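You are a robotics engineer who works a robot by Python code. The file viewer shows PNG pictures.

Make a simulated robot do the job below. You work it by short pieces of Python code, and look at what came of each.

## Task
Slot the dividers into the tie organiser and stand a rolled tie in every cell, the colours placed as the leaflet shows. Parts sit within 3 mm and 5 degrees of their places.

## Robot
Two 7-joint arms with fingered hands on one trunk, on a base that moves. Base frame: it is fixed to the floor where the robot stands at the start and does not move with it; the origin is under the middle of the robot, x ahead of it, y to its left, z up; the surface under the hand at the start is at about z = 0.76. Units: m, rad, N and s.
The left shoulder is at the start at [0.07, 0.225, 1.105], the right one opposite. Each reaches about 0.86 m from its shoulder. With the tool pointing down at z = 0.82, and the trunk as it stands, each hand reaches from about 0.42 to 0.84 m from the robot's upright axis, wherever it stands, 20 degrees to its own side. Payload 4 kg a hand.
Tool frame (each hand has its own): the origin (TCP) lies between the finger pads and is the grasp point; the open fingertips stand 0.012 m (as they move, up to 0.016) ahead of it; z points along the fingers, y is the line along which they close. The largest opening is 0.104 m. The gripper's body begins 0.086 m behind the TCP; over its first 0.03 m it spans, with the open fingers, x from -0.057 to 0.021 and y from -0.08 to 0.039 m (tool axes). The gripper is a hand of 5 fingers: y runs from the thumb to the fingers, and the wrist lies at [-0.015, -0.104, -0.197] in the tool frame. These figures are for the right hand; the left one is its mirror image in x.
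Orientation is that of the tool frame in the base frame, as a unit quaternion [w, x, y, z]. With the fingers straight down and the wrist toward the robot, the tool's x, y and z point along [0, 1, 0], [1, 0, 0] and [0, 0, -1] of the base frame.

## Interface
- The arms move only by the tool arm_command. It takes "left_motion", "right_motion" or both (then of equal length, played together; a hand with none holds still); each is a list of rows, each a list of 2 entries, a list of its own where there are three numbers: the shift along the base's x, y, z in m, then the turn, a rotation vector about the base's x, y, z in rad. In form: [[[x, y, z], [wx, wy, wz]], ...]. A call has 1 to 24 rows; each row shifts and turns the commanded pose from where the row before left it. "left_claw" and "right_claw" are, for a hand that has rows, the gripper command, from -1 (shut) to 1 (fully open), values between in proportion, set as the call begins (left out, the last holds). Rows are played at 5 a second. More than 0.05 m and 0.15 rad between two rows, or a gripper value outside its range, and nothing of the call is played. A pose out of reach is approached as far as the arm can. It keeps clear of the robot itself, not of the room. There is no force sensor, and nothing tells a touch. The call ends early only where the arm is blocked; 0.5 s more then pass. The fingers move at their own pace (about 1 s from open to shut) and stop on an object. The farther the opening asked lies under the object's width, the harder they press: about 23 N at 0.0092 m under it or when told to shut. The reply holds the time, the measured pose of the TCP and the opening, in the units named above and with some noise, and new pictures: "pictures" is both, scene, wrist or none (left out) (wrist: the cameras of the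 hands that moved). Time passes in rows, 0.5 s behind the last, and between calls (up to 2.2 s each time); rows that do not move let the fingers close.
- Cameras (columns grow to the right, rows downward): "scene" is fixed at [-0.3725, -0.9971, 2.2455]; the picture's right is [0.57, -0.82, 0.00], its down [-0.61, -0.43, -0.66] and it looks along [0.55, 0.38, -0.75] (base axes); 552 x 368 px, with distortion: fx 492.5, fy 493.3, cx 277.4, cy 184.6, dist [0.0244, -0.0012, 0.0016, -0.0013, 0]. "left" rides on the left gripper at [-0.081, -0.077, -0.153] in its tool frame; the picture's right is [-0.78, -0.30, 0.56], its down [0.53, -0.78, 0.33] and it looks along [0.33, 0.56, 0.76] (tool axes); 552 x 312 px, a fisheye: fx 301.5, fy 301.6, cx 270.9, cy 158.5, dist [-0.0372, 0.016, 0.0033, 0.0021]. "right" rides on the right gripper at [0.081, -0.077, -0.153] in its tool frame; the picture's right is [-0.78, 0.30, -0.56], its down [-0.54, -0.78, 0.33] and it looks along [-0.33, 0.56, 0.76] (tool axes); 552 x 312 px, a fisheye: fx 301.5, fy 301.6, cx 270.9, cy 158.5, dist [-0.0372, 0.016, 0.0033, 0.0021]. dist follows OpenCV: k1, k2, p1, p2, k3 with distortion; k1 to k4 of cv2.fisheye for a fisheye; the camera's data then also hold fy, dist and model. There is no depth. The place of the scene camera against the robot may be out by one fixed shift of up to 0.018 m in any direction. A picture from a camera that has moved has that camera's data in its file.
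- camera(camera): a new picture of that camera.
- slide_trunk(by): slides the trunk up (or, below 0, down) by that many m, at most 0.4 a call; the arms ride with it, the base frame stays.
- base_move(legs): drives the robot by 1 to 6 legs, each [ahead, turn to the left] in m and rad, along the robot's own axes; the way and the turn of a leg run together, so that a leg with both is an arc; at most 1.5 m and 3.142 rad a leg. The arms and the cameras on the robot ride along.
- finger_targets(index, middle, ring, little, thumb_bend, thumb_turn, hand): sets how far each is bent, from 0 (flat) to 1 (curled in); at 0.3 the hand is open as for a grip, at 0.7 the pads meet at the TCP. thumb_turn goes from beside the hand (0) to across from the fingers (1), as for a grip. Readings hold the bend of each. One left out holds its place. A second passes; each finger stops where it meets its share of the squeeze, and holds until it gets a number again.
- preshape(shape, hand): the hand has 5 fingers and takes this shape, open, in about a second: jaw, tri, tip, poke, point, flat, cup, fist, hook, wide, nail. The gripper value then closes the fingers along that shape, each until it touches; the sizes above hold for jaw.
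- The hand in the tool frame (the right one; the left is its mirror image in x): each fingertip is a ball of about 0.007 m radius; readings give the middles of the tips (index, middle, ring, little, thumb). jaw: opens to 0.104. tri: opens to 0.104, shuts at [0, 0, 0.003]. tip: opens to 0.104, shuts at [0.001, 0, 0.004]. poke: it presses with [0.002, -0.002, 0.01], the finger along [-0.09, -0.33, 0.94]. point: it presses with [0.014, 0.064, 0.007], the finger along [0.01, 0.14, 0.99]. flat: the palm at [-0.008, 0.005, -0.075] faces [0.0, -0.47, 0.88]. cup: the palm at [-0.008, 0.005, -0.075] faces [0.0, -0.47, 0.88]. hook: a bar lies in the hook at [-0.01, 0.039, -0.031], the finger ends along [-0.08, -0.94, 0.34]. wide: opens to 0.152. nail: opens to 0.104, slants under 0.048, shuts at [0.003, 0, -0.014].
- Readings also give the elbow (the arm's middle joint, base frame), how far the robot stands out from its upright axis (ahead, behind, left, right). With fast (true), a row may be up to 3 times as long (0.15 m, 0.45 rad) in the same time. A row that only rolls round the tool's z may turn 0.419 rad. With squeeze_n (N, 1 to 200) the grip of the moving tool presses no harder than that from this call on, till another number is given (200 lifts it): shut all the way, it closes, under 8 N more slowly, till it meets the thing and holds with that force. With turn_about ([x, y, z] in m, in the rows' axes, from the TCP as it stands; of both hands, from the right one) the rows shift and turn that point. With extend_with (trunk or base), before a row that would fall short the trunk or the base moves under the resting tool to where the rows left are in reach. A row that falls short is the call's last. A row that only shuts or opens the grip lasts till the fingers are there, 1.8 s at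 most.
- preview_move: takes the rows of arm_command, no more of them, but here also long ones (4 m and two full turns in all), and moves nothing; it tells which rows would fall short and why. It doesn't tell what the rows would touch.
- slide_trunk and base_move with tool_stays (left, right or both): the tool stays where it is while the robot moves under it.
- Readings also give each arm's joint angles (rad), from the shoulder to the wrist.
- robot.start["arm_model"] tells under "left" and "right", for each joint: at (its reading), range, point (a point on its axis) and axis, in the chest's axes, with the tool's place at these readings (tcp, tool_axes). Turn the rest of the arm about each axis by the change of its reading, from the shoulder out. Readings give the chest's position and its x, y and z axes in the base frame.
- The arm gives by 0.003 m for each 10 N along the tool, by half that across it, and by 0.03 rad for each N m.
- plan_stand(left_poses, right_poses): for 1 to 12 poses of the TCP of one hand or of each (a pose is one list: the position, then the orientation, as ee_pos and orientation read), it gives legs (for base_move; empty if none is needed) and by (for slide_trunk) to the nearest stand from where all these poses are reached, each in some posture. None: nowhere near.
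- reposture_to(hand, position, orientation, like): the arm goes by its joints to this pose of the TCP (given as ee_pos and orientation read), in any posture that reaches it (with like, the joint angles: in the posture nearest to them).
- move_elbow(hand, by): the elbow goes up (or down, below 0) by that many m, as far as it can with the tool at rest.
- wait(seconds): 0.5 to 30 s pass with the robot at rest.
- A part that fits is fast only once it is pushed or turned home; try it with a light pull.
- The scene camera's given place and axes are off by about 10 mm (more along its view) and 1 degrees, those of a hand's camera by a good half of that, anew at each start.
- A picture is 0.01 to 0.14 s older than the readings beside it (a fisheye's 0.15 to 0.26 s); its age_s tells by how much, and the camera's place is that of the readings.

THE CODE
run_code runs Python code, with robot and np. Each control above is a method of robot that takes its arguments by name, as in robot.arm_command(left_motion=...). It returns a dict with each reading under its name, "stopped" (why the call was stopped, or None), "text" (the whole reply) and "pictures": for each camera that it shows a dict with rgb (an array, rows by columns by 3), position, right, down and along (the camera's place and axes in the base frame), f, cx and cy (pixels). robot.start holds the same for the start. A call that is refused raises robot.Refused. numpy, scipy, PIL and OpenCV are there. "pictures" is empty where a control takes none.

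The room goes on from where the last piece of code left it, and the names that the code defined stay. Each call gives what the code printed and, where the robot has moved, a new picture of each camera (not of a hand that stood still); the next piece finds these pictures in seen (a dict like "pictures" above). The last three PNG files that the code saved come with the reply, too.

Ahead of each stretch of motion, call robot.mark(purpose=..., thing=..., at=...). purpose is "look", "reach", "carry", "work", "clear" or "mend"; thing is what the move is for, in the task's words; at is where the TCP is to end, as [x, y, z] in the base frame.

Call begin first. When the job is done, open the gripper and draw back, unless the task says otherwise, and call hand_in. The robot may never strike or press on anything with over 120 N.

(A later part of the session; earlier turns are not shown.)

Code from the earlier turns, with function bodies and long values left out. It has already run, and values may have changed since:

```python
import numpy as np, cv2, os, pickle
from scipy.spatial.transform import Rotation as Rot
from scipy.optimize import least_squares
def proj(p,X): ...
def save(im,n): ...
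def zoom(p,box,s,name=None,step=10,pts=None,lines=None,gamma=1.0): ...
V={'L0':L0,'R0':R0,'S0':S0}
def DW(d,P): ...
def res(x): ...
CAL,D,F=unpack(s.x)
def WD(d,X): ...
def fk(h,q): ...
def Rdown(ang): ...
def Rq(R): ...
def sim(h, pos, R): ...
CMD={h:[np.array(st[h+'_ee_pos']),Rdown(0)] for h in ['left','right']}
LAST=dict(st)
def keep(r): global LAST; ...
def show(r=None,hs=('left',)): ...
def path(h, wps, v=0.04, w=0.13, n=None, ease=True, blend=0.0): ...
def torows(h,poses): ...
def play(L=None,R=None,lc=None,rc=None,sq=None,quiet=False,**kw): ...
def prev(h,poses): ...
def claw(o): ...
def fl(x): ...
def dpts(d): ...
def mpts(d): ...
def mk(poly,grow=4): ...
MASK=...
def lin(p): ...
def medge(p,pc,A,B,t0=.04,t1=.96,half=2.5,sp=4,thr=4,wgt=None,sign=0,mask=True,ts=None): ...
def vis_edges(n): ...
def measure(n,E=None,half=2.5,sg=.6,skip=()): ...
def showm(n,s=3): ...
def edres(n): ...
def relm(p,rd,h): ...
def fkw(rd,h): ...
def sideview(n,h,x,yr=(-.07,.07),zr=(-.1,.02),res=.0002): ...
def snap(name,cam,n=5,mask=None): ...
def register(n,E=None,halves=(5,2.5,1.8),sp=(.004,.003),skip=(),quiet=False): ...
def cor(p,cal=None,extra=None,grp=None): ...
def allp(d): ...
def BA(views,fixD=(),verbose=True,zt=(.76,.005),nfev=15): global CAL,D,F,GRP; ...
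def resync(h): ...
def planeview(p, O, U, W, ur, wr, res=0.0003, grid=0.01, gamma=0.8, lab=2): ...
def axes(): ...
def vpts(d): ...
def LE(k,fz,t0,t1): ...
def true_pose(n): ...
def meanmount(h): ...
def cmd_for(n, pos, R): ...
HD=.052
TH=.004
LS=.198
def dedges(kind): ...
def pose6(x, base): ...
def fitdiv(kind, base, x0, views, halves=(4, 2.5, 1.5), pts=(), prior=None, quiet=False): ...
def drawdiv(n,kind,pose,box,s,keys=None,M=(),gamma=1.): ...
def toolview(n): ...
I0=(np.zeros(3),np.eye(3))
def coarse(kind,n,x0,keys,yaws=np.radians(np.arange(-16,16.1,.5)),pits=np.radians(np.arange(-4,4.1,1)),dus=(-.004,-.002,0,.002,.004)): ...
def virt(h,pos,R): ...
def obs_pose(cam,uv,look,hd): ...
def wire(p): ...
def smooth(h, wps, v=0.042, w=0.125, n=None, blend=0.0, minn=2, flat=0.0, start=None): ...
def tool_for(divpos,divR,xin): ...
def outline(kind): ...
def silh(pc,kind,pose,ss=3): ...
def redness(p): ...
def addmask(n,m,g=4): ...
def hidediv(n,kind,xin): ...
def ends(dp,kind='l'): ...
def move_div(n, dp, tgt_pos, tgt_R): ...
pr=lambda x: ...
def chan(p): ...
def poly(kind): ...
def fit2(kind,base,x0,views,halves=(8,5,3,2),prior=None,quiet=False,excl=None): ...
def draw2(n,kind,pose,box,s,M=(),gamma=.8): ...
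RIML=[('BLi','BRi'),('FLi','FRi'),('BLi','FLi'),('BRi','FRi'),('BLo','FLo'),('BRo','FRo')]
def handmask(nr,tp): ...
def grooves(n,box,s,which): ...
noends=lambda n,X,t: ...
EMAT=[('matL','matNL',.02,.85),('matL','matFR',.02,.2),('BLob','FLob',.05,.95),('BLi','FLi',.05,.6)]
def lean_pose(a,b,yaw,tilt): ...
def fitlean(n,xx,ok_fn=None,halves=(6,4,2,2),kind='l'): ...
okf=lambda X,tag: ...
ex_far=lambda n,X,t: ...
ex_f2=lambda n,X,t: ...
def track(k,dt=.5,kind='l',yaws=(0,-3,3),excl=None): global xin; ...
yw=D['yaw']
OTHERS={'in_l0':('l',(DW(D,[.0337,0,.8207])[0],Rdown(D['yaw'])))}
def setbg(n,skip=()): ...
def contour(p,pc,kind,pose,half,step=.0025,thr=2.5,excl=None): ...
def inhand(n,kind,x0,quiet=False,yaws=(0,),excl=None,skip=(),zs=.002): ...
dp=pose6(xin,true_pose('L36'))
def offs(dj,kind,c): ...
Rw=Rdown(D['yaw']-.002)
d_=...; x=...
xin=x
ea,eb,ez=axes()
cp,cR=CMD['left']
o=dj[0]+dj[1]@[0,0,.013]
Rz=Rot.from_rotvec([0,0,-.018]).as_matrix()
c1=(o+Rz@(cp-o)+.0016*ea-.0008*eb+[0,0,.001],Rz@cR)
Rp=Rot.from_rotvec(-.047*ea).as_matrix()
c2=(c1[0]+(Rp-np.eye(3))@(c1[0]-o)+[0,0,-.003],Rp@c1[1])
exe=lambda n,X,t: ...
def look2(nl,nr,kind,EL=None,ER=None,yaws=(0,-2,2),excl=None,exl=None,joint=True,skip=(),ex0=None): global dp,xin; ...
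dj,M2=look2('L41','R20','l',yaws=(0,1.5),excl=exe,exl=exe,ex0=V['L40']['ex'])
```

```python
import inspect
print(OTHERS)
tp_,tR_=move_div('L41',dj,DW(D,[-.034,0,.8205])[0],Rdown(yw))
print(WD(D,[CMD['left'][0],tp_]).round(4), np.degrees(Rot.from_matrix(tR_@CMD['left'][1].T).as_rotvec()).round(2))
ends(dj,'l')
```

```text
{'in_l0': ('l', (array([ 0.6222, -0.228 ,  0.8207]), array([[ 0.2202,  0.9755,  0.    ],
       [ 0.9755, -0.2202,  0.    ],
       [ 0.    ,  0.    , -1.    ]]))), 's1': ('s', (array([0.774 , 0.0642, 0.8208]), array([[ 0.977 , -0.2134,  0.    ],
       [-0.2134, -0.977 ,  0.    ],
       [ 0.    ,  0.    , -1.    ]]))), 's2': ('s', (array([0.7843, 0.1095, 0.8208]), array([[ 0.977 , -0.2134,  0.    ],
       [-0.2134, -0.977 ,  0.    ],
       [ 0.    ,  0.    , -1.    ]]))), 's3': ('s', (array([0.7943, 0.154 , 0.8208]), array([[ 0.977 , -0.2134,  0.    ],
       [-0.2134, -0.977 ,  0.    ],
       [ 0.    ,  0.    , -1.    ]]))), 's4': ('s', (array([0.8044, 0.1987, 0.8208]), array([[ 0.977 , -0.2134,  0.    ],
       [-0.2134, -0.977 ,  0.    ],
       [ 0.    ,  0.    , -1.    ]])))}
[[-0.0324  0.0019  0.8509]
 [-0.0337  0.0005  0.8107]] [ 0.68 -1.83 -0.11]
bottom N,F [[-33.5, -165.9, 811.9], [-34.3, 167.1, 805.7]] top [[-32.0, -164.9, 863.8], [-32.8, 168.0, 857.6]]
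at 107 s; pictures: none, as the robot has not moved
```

```python
robot.mark(purpose='work',thing='second long divider, slide down its grooves',at=tp_.tolist())
r=play(L=smooth('left',[(tp_,tR_)],n=9))
dj,M2=look2('L42','R21','l')
print(offs(dj,'l',-.034), np.degrees(xin[:3]).round(1), (xin[3:]*1000).round(1))
save(np.hstack([V['L42']['rgb'],V['R21']['rgb']]),'a.png') if 0 else None
```

```text
left D [-0.034   0.0009  0.8106] err mm [-0.3  0.5 -0.1] rot mrad [ 2. -0. -1.] open 0.0 q [ 1.55  0.39 -1.94  2.07  0.66 -1.67  2.26] stopped None t 109.1
fit deg [9.26 5.27 4.64] mm [-1.2  3.2 -4.5] sd [0.18 0.14 0.05 0.18 0.14 0.29] good 163
   L42t [('F', 3, 0.03), ('N', 15, 0.08), ('bot', 101, 0.08), ('slot-32', 8, 0.17), ('slot-37', 5, 1.13), ('top', 47, 0.01)]
L42 ex [-1.2  0.8  2.   1.4  1.   1.6] sd [2.3 2.6 2.4 1.4 1.1 0.9]
L42 [('BLi-BRi', 41, -0.01), ('BRi-FRi', 33, 0.06), ('BRo-FRo', 27, -0.04)]
left only: bottom N,F [[-32.6, -165.9, 764.9], [-33.6, 167.1, 765.7]] top [[-32.6, -166.1, 816.9], [-33.6, 166.9, 817.7]]
fit deg [-0.15 -0.18  0.05] mm [ 0.4 -0.1 -0. ] sd [0.17 0.13 0.05 0.17 0.17 0.28] good 196
   L42 [('F', 4, -0.06), ('N', 18, -0.12), ('bot', 94, -0.07), ('slot-32', 8, -0.35), ('slot-37', 1, 1.61), ('top', 47, 0.16)]
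   R21 [('N', 5, 0.83), ('bot', 41, 0.58), ('slot-104', 2, 0.59), ('slot-99', 5, 0.7), ('top', 36, -0.85)]
both: bottom N,F [[-32.7, -165.7, 765.5], [-33.4, 167.3, 765.2]] top [[-32.8, -165.7, 817.5], [-33.6, 167.3, 817.2]]
(array([0.0013, 0.0006]), np.float64(0.0007787701575392436), array([0.7655, 0.7652])) [9.3 5.3 4.6] [-1.2  3.2 -4.5]
at 109 s; pictures: scene, left
```

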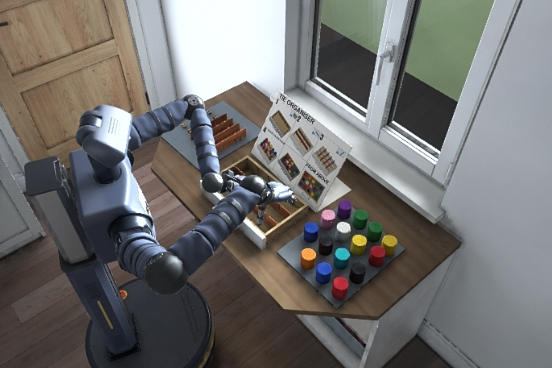

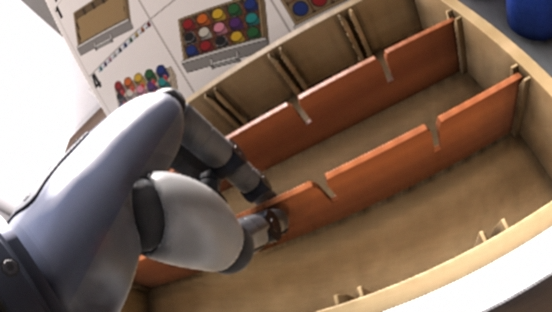

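```python
id0=(DW(D,[.034,0,.821])[0],Rdown(yw));id1=(DW(D,[-.034,0,.821])[0],Rdown(yw))
def draw3(n,items,box,s,gamma=.8,cols=[(0,255,0),(0,255,255),(255,0,255),(255,255,0)]):
    pc=cor(V[n]);c=zoom(pc,box,s,step=20,gamma=gamma)
    for i,(kind,pose) in enumerate(items):
        o,R=pose;Q=outline(kind)
        for sd in (-1,):
            uv=proj(pc,o+np.c_[Q[:,0],np.full(len(Q),sd*TH/2),Q[:,1]]@R.T);cv2.polylines(c,[np.round(((uv-box[:2]+.5)*s-.5)*16).astype(np.int32)],True,cols[i%len(cols)],1,cv2.LINE_AA,4)
    return c
save(draw3('L42',[('l',id0),('l',id1)],np.array([120,0,552,312]),3),'a.png')
save(zoom(cor(V['L42']),np.array([120,0,552,312]),3,gamma=.8),'b.png')
save(draw3('R21',[('l',id0),('l',id1)],np.array([100,0,552,312]),3),'c.png')
print(LAST['left_opening'] if 'left_opening' in LAST else [k for k in LAST.keys()])
```

```text
0.0
at 109 s; pictures: a.png, b.png, c.png
```

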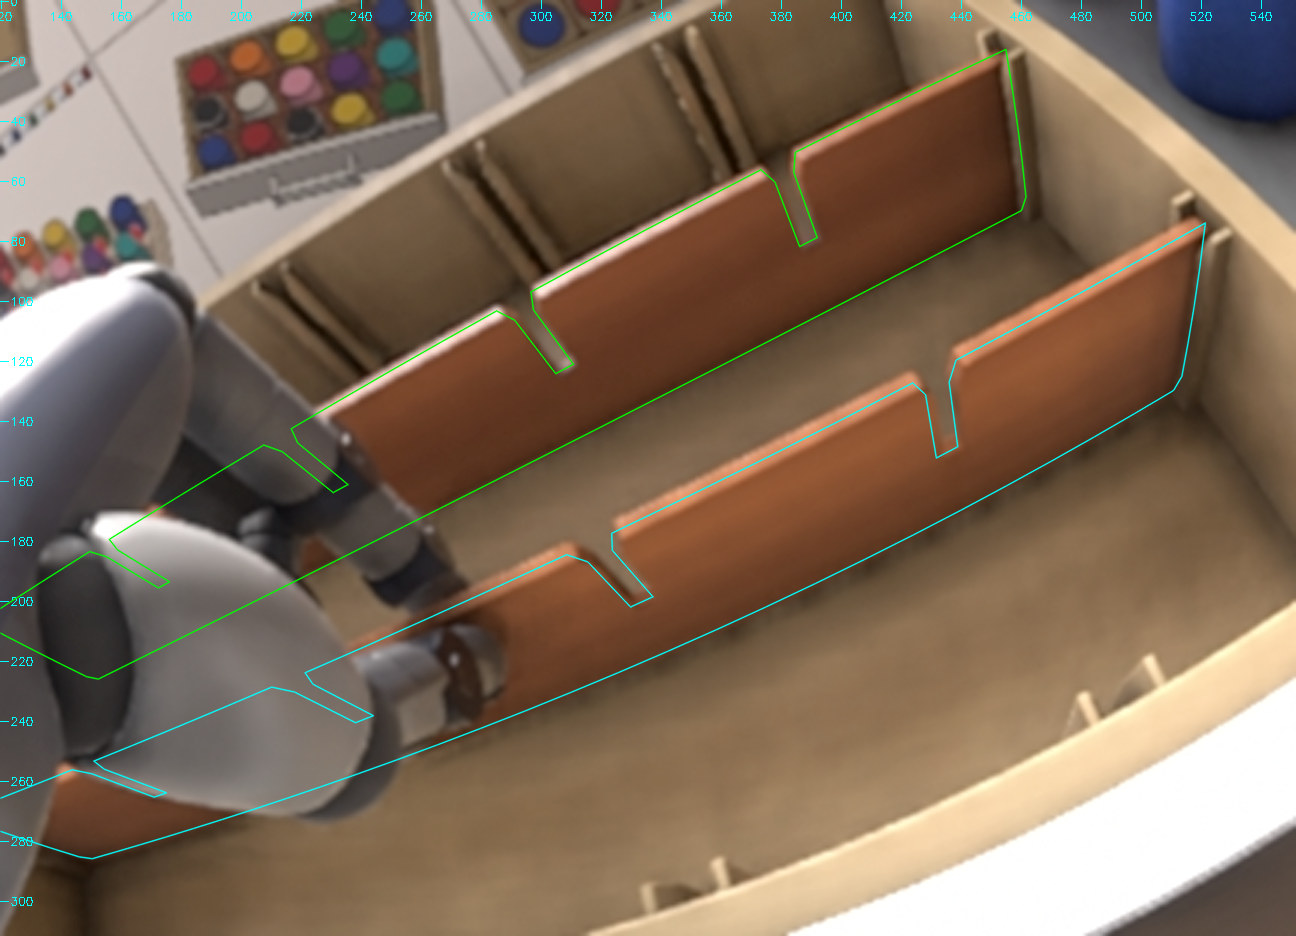

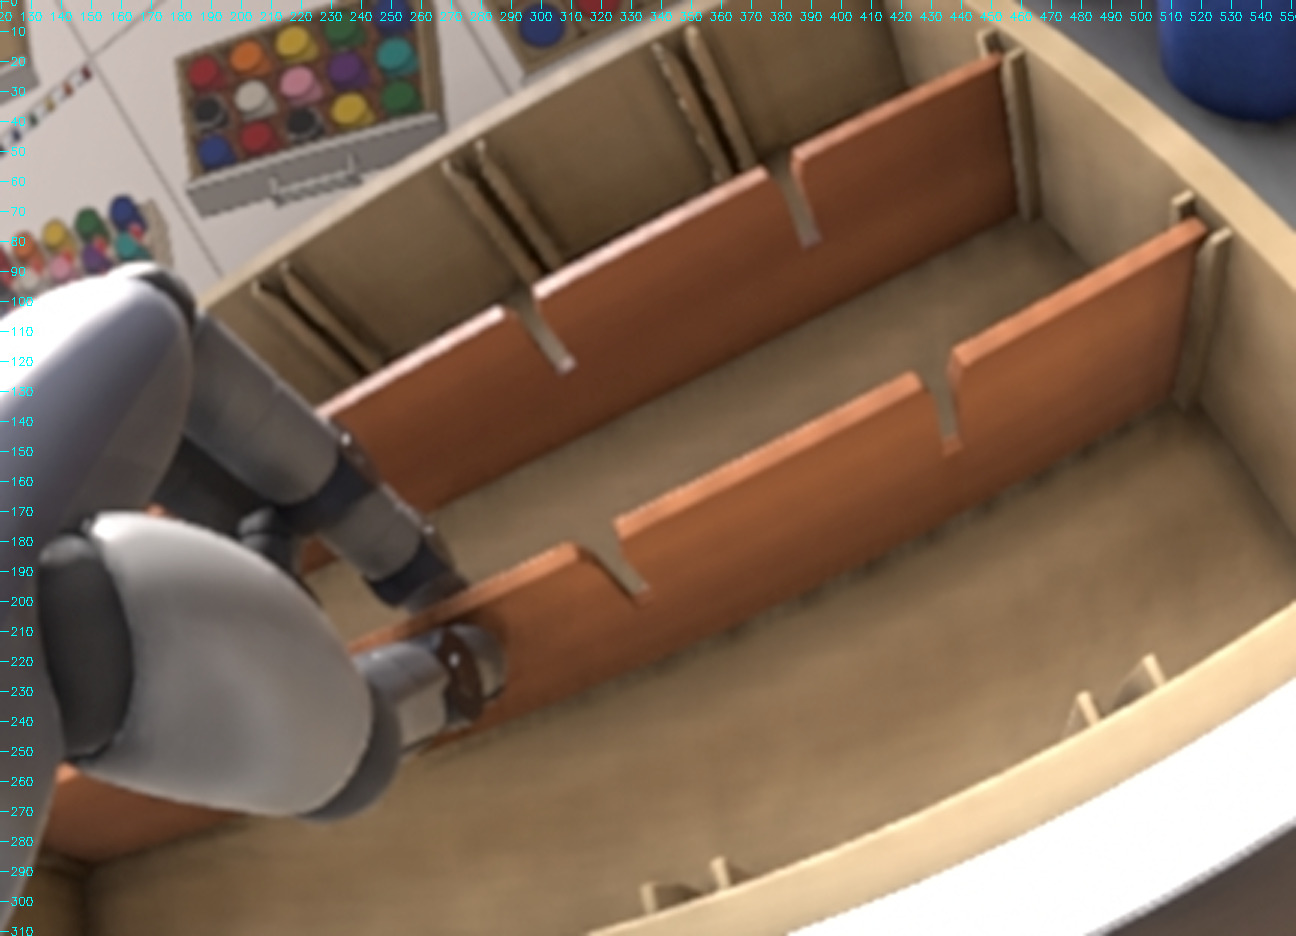

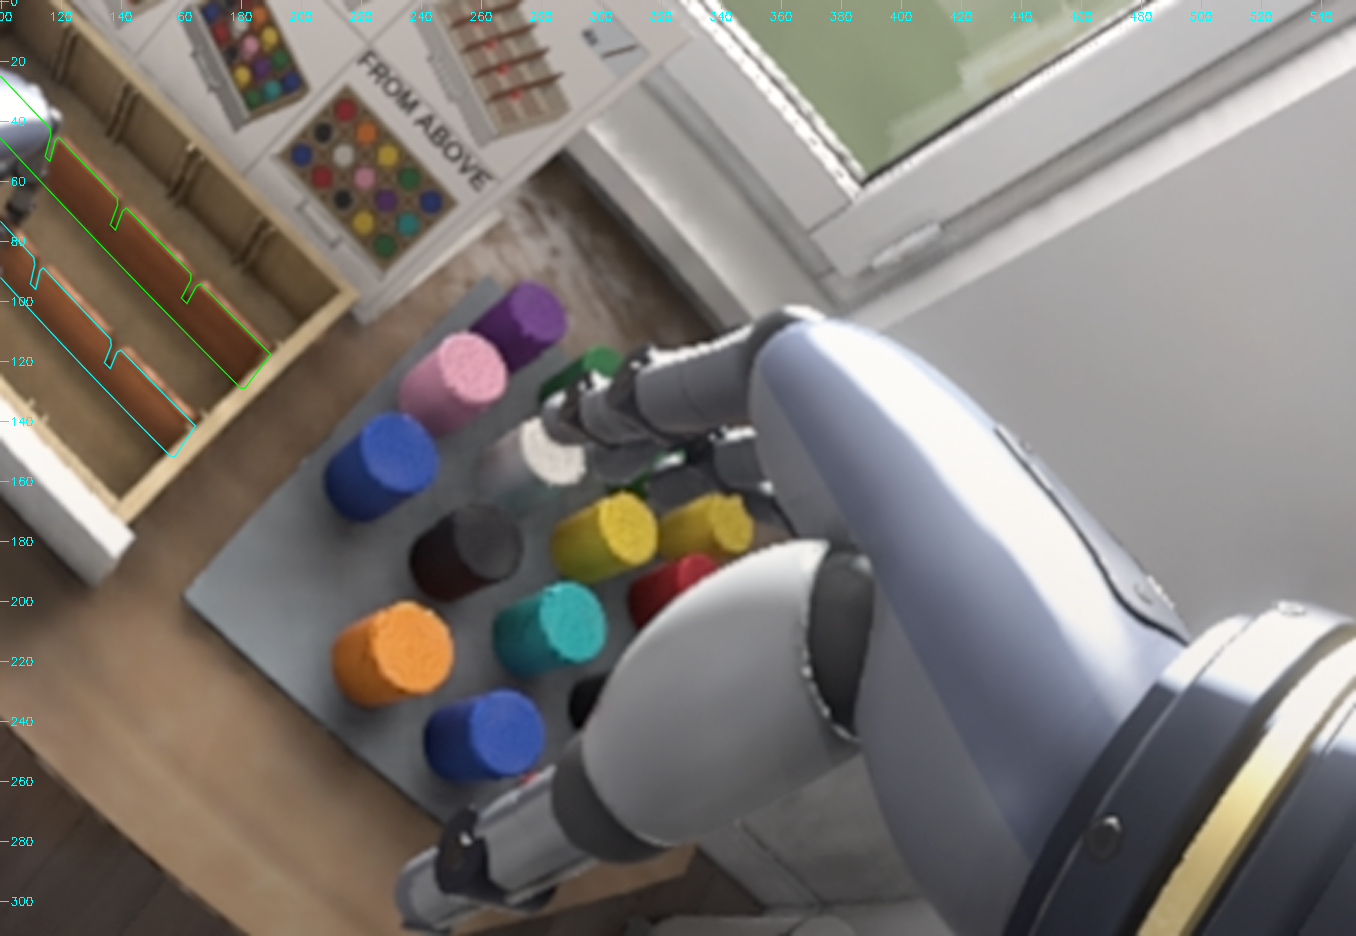

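```python
OTHERS['in_l1']=('l',id1)
robot.mark(purpose='clear',thing='second long divider',at=CMD['left'][0].tolist())
r=play(L=[tuple(CMD['left'])]*2,lc=claw(.024))
print({k:v for k,v in LAST.items() if 'left' in k})
```

```text
left D [-0.0333 -0.0007  0.8099] err mm [ 0.1 -1.2 -0.8] rot mrad [ 4. -2. -0.] open 0.0248 q [ 1.54  0.39 -1.94  2.06  0.66 -1.67  2.26] stopped None t 110.8
{'left_ee_pos': [0.5567, -0.2139, 0.8099], 'left_orientation': [0.091, 0.751, 0.654, 0.017], 'left_opening': 0.0248, 'left_shape': 'tip', 'left_bend': [0.6, 0.95, 0.96, 0.97, 0.6, 1.0], 'left_fingertips': [[-0.0001, 0.0193, 0.0035], [0.0089, -0.0036, -0.0496], [0.0248, -0.0058, -0.0567], [0.0366, -0.0072, -0.0637], [0.0002, -0.0203, 0.0033]], 'left_joint angles': [1.545, 0.391, -1.939, 2.063, 0.661, -1.672, 2.264], 'left_elbow': [0.6075, 0.0689, 1.0881], "left joints allow a turn about the tool's z of": [1.745, -1.047], 'trunk travel left (down, up)': [-0.6, 0.34]}
at 111 s; pictures: scene, left
```

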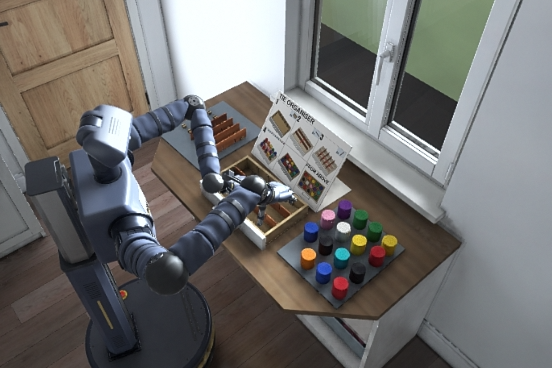

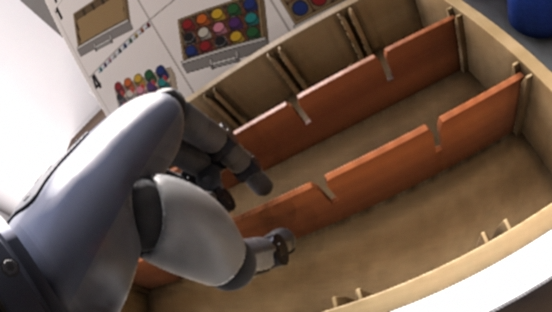

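```python
RS=Rdown(yw-np.pi/2)
c0,R0=CMD['left']
hov=DW(D,[.1175,.3184,.862])[0]
w=[(c0+[0,0,.055],R0),(DW(D,[.02,.17,.905])[0],Rdown(yw-np.pi/4)),(hov+[0,0,.02],RS),(hov,RS)]
P=smooth('left',w,blend=1.2,flat=.3)
print(len(P));print(prev('left',P))
for p,R in P: print(WD(D,[p]).round(3),end=' ')
```

```text
20
every row is in reach
left fingertips at the last pose, as now bent (base frame): [[0.77, 0.045, 0.858], [0.784, 0.066, 0.912], [0.8, 0.064, 0.919], [0.812, 0.063, 0.925], [0.779, 0.083, 0.859]]
[[-0.034  0.     0.815]] [[-0.034  0.     0.829]] [[-0.033  0.004  0.847]] [[-0.029  0.014  0.862]] [[-0.024  0.032  0.873]] [[-0.016  0.056  0.879]] [[-0.009  0.079  0.884]] [[-0.001  0.103  0.889]] [[0.006 0.127 0.895]] [[0.014 0.15  0.9  ]] [[0.025 0.174 0.902]] [[0.038 0.197 0.901]] [[0.053 0.221 0.897]] [[0.069 0.244 0.894]] [[0.084 0.267 0.89 ]] [[0.098 0.289 0.887]] [[0.108 0.305 0.881]] [[0.116 0.316 0.876]] [[0.118 0.318 0.867]] [[0.118 0.318 0.862]]
at 111 s; pictures: scene
```

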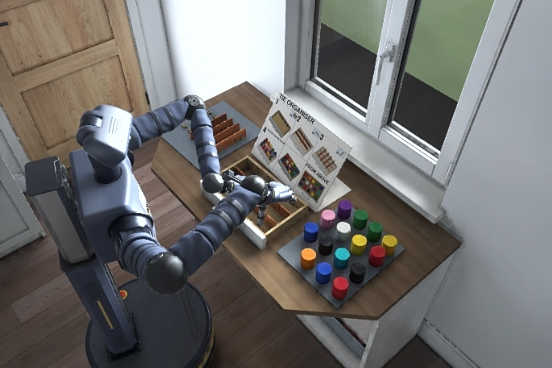

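```python
robot.mark(purpose='reach',thing='short divider 1',at=hov.tolist())
r=play(L=P)
snap('L43','left',n=6,mask='Lo');snap('R22','right',n=6,mask='Ro')
print(RIML,EMAT)
save(draw3('L43',[OTHERS[k] for k in ['s1','s2','in_l0','in_l1']],np.array([0,0,552,312]),2),'a.png')
```

```text
left D [0.1181 0.3173 0.8608] err mm [ 0.4 -1.3 -1.2] rot mrad [ 2.  2. -2.] open 0.0248 q [ 1.75  1.22 -1.96  1.33  2.32 -1.15 -1.33] stopped None t 115.2
[('BLi', 'BRi'), ('FLi', 'FRi'), ('BLi', 'FLi'), ('BRi', 'FRi'), ('BLo', 'FLo'), ('BRo', 'FRo')] [('matL', 'matNL', 0.02, 0.85), ('matL', 'matFR', 0.02, 0.2), ('BLob', 'FLob', 0.05, 0.95), ('BLi', 'FLi', 0.05, 0.6)]
at 115 s; pictures: scene, left, a.png
```

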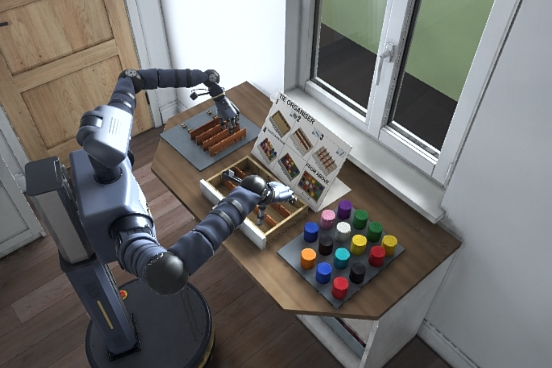

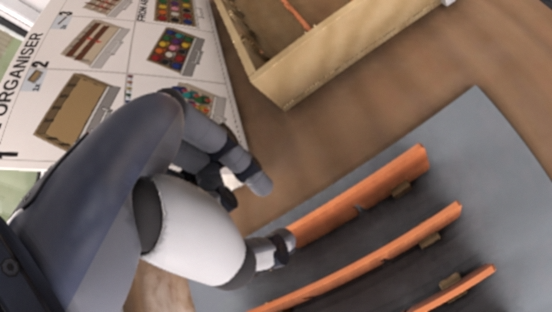

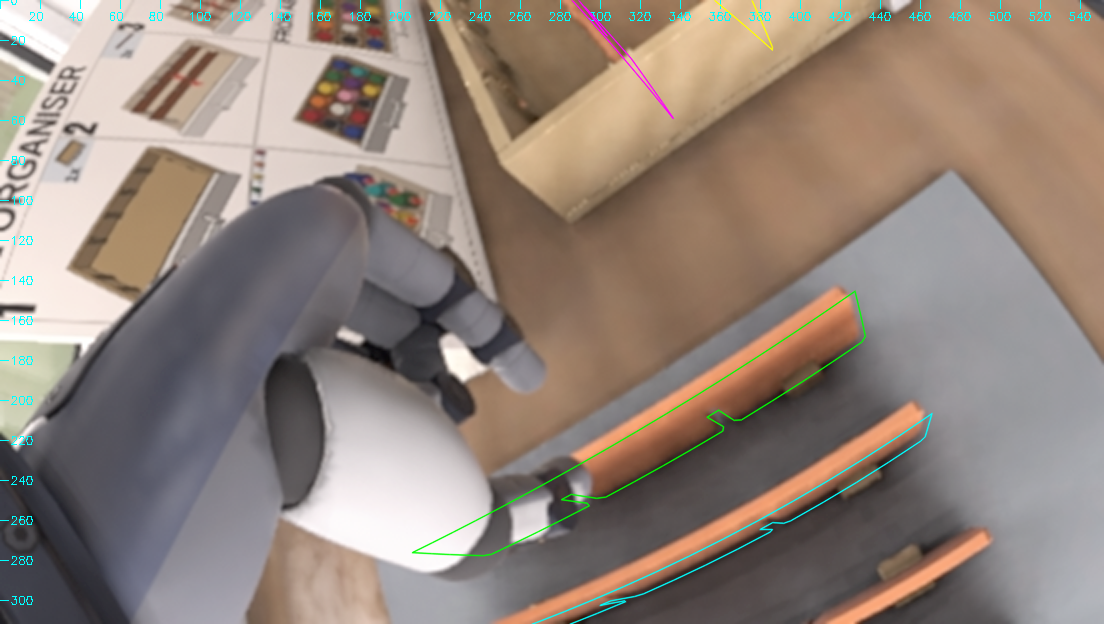

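```python
def fitS(n,key,a0=None,b0=None,halves=(6,4,2,2)):
    # short divider standing on the mat: a,b,yaw (tilt under a weak prior)
    o=WD(D,[OTHERS[key][1][0]])[0];V[n]['hmask']=V[n]['mask'];setbg(n,skip=[key]+[k for k in OTHERS if k[0]=='i'])
    xx=np.array([o[0],o[1],.007,0.])
    for half in halves:
        X,uv,nr,tag=contour(V[n],cor(V[n]),'s',lean_pose(*xx),half)
        def f(x):
            o,R=lean_pose(*x);return np.r_[((proj(cor(V[n]),o+X@R.T)-uv)*nr).sum(1),x[3]/.03]
        xx=least_squares(f,xx,loss='soft_l1',f_scale=.5,x_scale=[.001,.001,.01,.01]).x
    e=f(xx)[:-1]
    print(key,(xx[:2]*1000).round(1),np.degrees(xx[2:]).round(2),[(str(t),int((tag==t).sum()),round(float(np.median(e[tag==t])),2)) for t in sorted(set(tag))]);ends(lean_pose(*xx),'s')
    return xx,[(n,X,uv)]
xs,Ms=fitS('L43','s1')
save(draw2('L43','s',lean_pose(*xs),np.array([260,120,500,300]),5,Ms),'a.png')
print(WD(D,[true_pose('L43')[0]]))
```

```text
s1 [118.9 316.6] [ 0.54 -0.8 ] [('N', 18, 0.15), ('bot', 38, 0.01), ('slot+32', 1, 0.49), ('slot-32', 2, 0.64), ('slot-37', 8, 0.36), ('top', 42, 0.0)]
bottom N,F [[19.9, 315.7, 768.8], [217.9, 317.5, 768.8]] top [[19.9, 316.4, 820.8], [217.9, 318.3, 820.8]]
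[[0.1186 0.3178 0.8605]]
at 115 s; pictures: a.png
```

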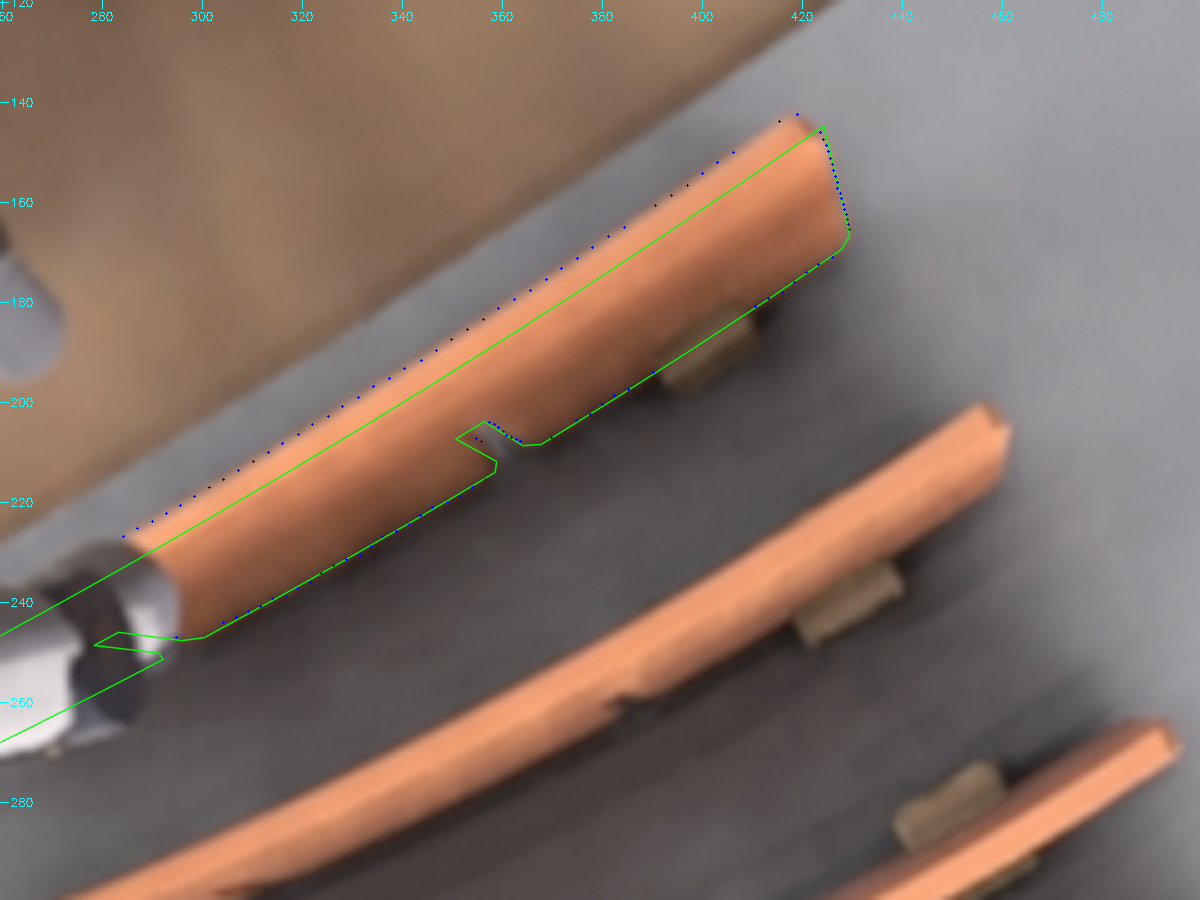

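```python
def pickS(n,xs,i,dz=.009):
    o,R=lean_pose(*xs);g=o+R@[0,0,dz];Rg=Rdown(yw-np.pi/2+xs[2])
    p,Rc=cmd_for(n,g,Rg)
    robot.mark(purpose='reach',thing='short divider %d'%i,at=p.tolist())
    play(L=smooth('left',[(p,Rc)],n=6))
    play(L=[(p,Rc)]*2,lc=claw(.0015),sq=200)
    print(LAST['left_fingertips'][0],LAST['left_fingertips'][4])
    return p,Rc
p,Rc=pickS('L43',xs,1)
snap('L44','left',n=4,mask='Lg')
save(draw2('L44','s',lean_pose(*xs),np.array([200,60,552,312]),3),'a.png')
```

```text
left D [0.1177 0.3181 0.8113] err mm [ 0.   0.3 -2. ] rot mrad [-1.  3. -4.] open 0.0248 q [ 1.62  1.2  -1.95  1.31  2.35 -1.06 -1.4 ] stopped None t 116.7
left D [0.1175 0.3175 0.8115] err mm [-0.3 -0.2 -1.8] rot mrad [-1.  3. -4.] open 0.0001 q [ 1.62  1.2  -1.95  1.31  2.35 -1.06 -1.4 ] stopped None t 118.4
[-0.0022, 0.0042, 0.0041] [0.0, -0.0091, 0.0021]
at 118 s; pictures: scene, left, a.png
```

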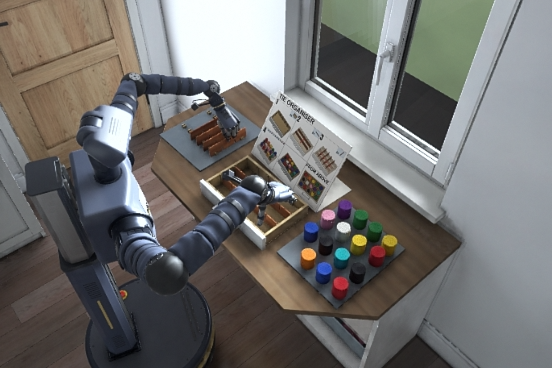

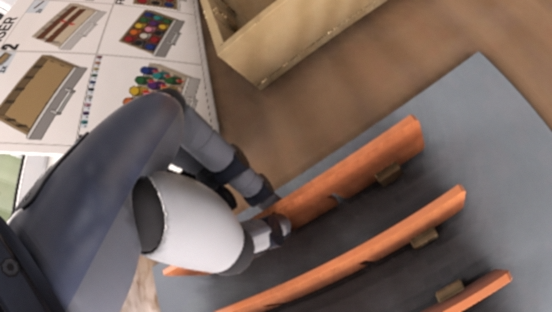

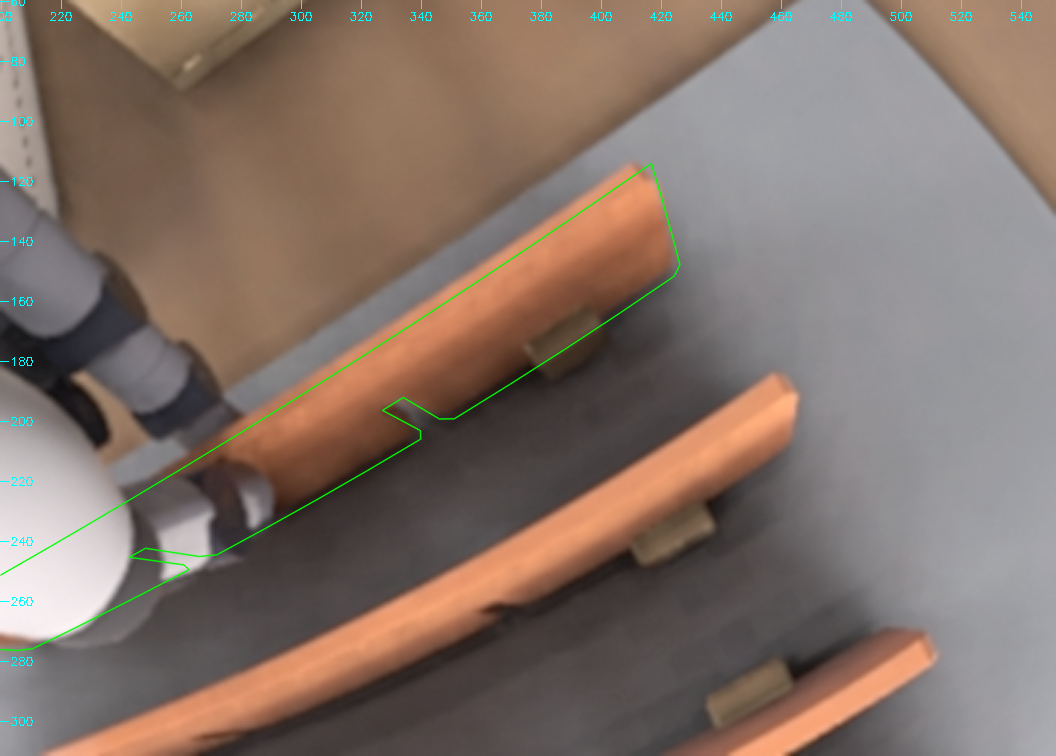

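```python
del OTHERS['s1']
up=p+[0,0,.075]
robot.mark(purpose='carry',thing='short divider 1',at=DW(D,[0,.102,.812])[0].tolist())
play(L=smooth('left',[(up,Rc)],n=7))
print(LAST['left_fingertips'][0],LAST['left_fingertips'][4])
snap('L45','left',n=6,mask='Lg');V['L45']['hmask']=MASK['Lg']
x0=np.array([.12,0,.05,0,.0005,-.009])
xin,M,g=inhand('L45','s',x0,yaws=(0,-4,4,8,-8,12))
save(draw2('L45t','s',pose6(xin,I0),np.array([130,40,552,312]),3,M),'a.png')
```

```text
left D [0.1175 0.3185 0.8877] err mm [-0.1  0.7 -0.6] rot mrad [-1.  3. -4.] open 0.0001 q [ 1.77  1.23 -1.91  1.35  2.29 -1.2  -1.28] stopped None t 120.3
[-0.0022, 0.0042, 0.0041] [0.0022, -0.0084, 0.0018]
fit deg [ 6.66 -0.1  17.83] mm [  2.4  -0.6 -10.7] sd [0.19 0.31 0.14 0.18 0.29 0.82] good 98
   L45t [('N', 29, 0.01), ('bot', 37, 0.01), ('slot-37', 4, -0.24), ('top', 30, -0.01)]
at 120 s; pictures: scene, left, a.png
```

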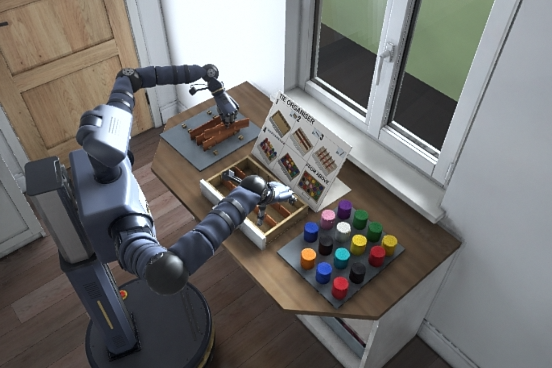

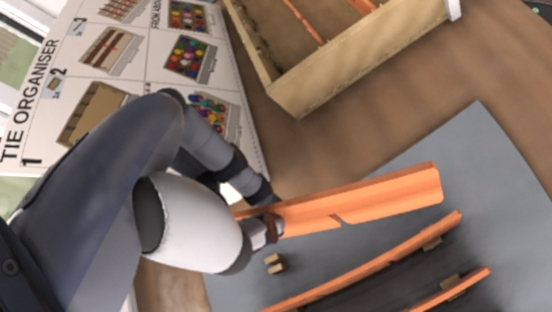

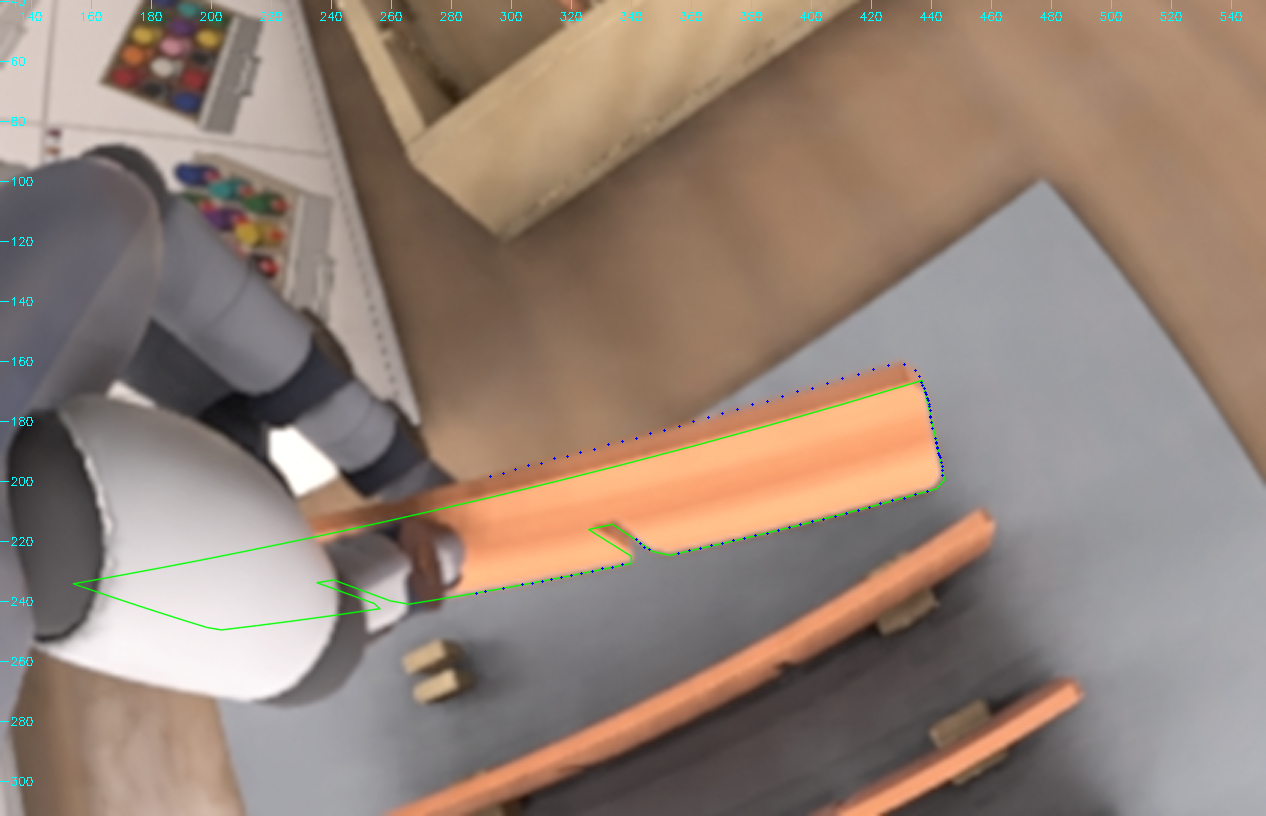

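```python
def carryS(b,i,zb=.838):
    t1=tool_for(DW(D,[.035,.245,.912])[0],RS,xin);t2=tool_for(DW(D,[0,b+.01,.908])[0],RS,xin);t3=tool_for(DW(D,[0,b,zb+HD])[0],RS,xin)
    Rh=Rot.from_matrix(np.array([CMD['left'][1],t1[1]])).mean().as_matrix()
    P=smooth('left',[(t1[0],Rh),t2,t3],v=.035,blend=1.0,flat=.25)
    print(len(P),prev('left',P).split('\n')[0])
    return P
P=carryS(.102,1)
for p_,R_ in P:
    d=pose6(xin,(p_,R_));print((WD(D,[d[0]+d[1]@[u,0,HD] for u in (-LS/2,LS/2)])*1000).round(0).tolist())
```

```text
11 every row is in reach
[[22.0, 348.0, 850.0], [211.0, 292.0, 847.0]]
[[7.0, 334.0, 851.0], [198.0, 281.0, 849.0]]
[[-15.0, 311.0, 854.0], [177.0, 266.0, 852.0]]
[[-41.0, 284.0, 858.0], [154.0, 247.0, 856.0]]
[[-60.0, 254.0, 859.0], [136.0, 225.0, 859.0]]
[[-73.0, 220.0, 859.0], [124.0, 199.0, 859.0]]
[[-82.0, 184.0, 858.0], [116.0, 170.0, 858.0]]
[[-90.0, 148.0, 857.0], [107.0, 141.0, 857.0]]
[[-97.0, 119.0, 852.0], [101.0, 117.0, 852.0]]
[[-99.0, 105.0, 843.0], [99.0, 105.0, 843.0]]
[[-99.0, 102.0, 838.0], [99.0, 102.0, 838.0]]
at 120 s; pictures: scene
```

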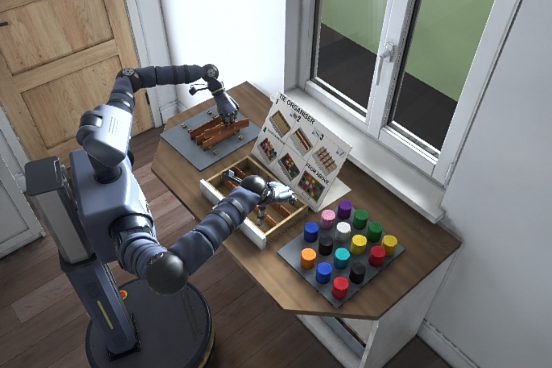

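```python
play(L=P)
try:
    dj,M2=look2('L46','R23','s',yaws=(0,-3,3,-6,6))
    print(offs(dj,'s',.102))
except Exception as e: print('err',e)
save(draw2('L46','s',dp,np.array([130,20,552,312]),3,M2),'a.png')
save(grooves('L46',np.array([130,20,552,312]),3,[('B',.102),('F',.102),('B',.034),('F',.034),('B',-.034),('F',-.034)]),'b.png')
save(draw2('R23','s',dp,np.array([0,0,220,180]),5,M2),'c.png')
```

```text
left D [-0.0003  0.1012  0.8792] err mm [ 1.9  1.3 -0.3] rot mrad [ 3.  3. -4.] open 0.0001 q [ 1.9   1.09 -2.08  2.06  1.61 -0.55  0.02] stopped None t 123.0
fit deg [ 6.17  0.85 15.97] mm [ 2.2 -0.2 -9.4] sd [0.15 0.29 0.12 0.16 0.24 0.63] good 85
   L46t [('N', 16, 0.01), ('bot', 25, -0.02), ('bot*', 13, -0.0), ('slot-37', 5, -0.03), ('top', 19, 0.07), ('top*', 7, -0.11)]
L46 ex [ 1.7 -1.3 -3.2 -0.7  0.8  1.8] sd [1.9 2.5 1.4 0.3 0.9 0.4]
L46 [('BLi-BRi', 28, -0.04), ('FLi-FRi', 53, 0.04), ('BRi-FRi', 24, -0.2), ('BRo-FRo', 23, 0.23)]
left only: bottom N,F [[-98.2, 101.1, 835.5], [99.7, 106.3, 838.6]] top [[-99.0, 101.0, 887.5], [98.9, 106.3, 890.6]]
fit deg [ 0.57  0.5  -0.2 ] mm [-0.2  1.1  2. ] sd [0.09 0.15 0.08 0.09 0.11 0.18] good 170
   L46 [('N', 18, -0.13), ('bot', 24, 0.02), ('bot*', 10, 0.07), ('slot-37', 4, -0.76), ('top', 20, 0.08), ('top*', 6, 0.03)]
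   R23 [('N', 18, 0.33), ('bot', 34, 0.06), ('bot*', 18, 0.29), ('top', 17, 0.09), ('top*', 7, 0.17)]
both: bottom N,F [[-97.9, 100.1, 832.6], [100.0, 106.1, 837.5]] top [[-99.1, 99.6, 884.6], [98.7, 105.5, 889.5]]
(array([-0.0019,  0.0041]), np.float64(0.001054073457497605), array([0.8326, 0.8375]))
at 123 s; pictures: scene, left, a.png, b.png, c.png
```

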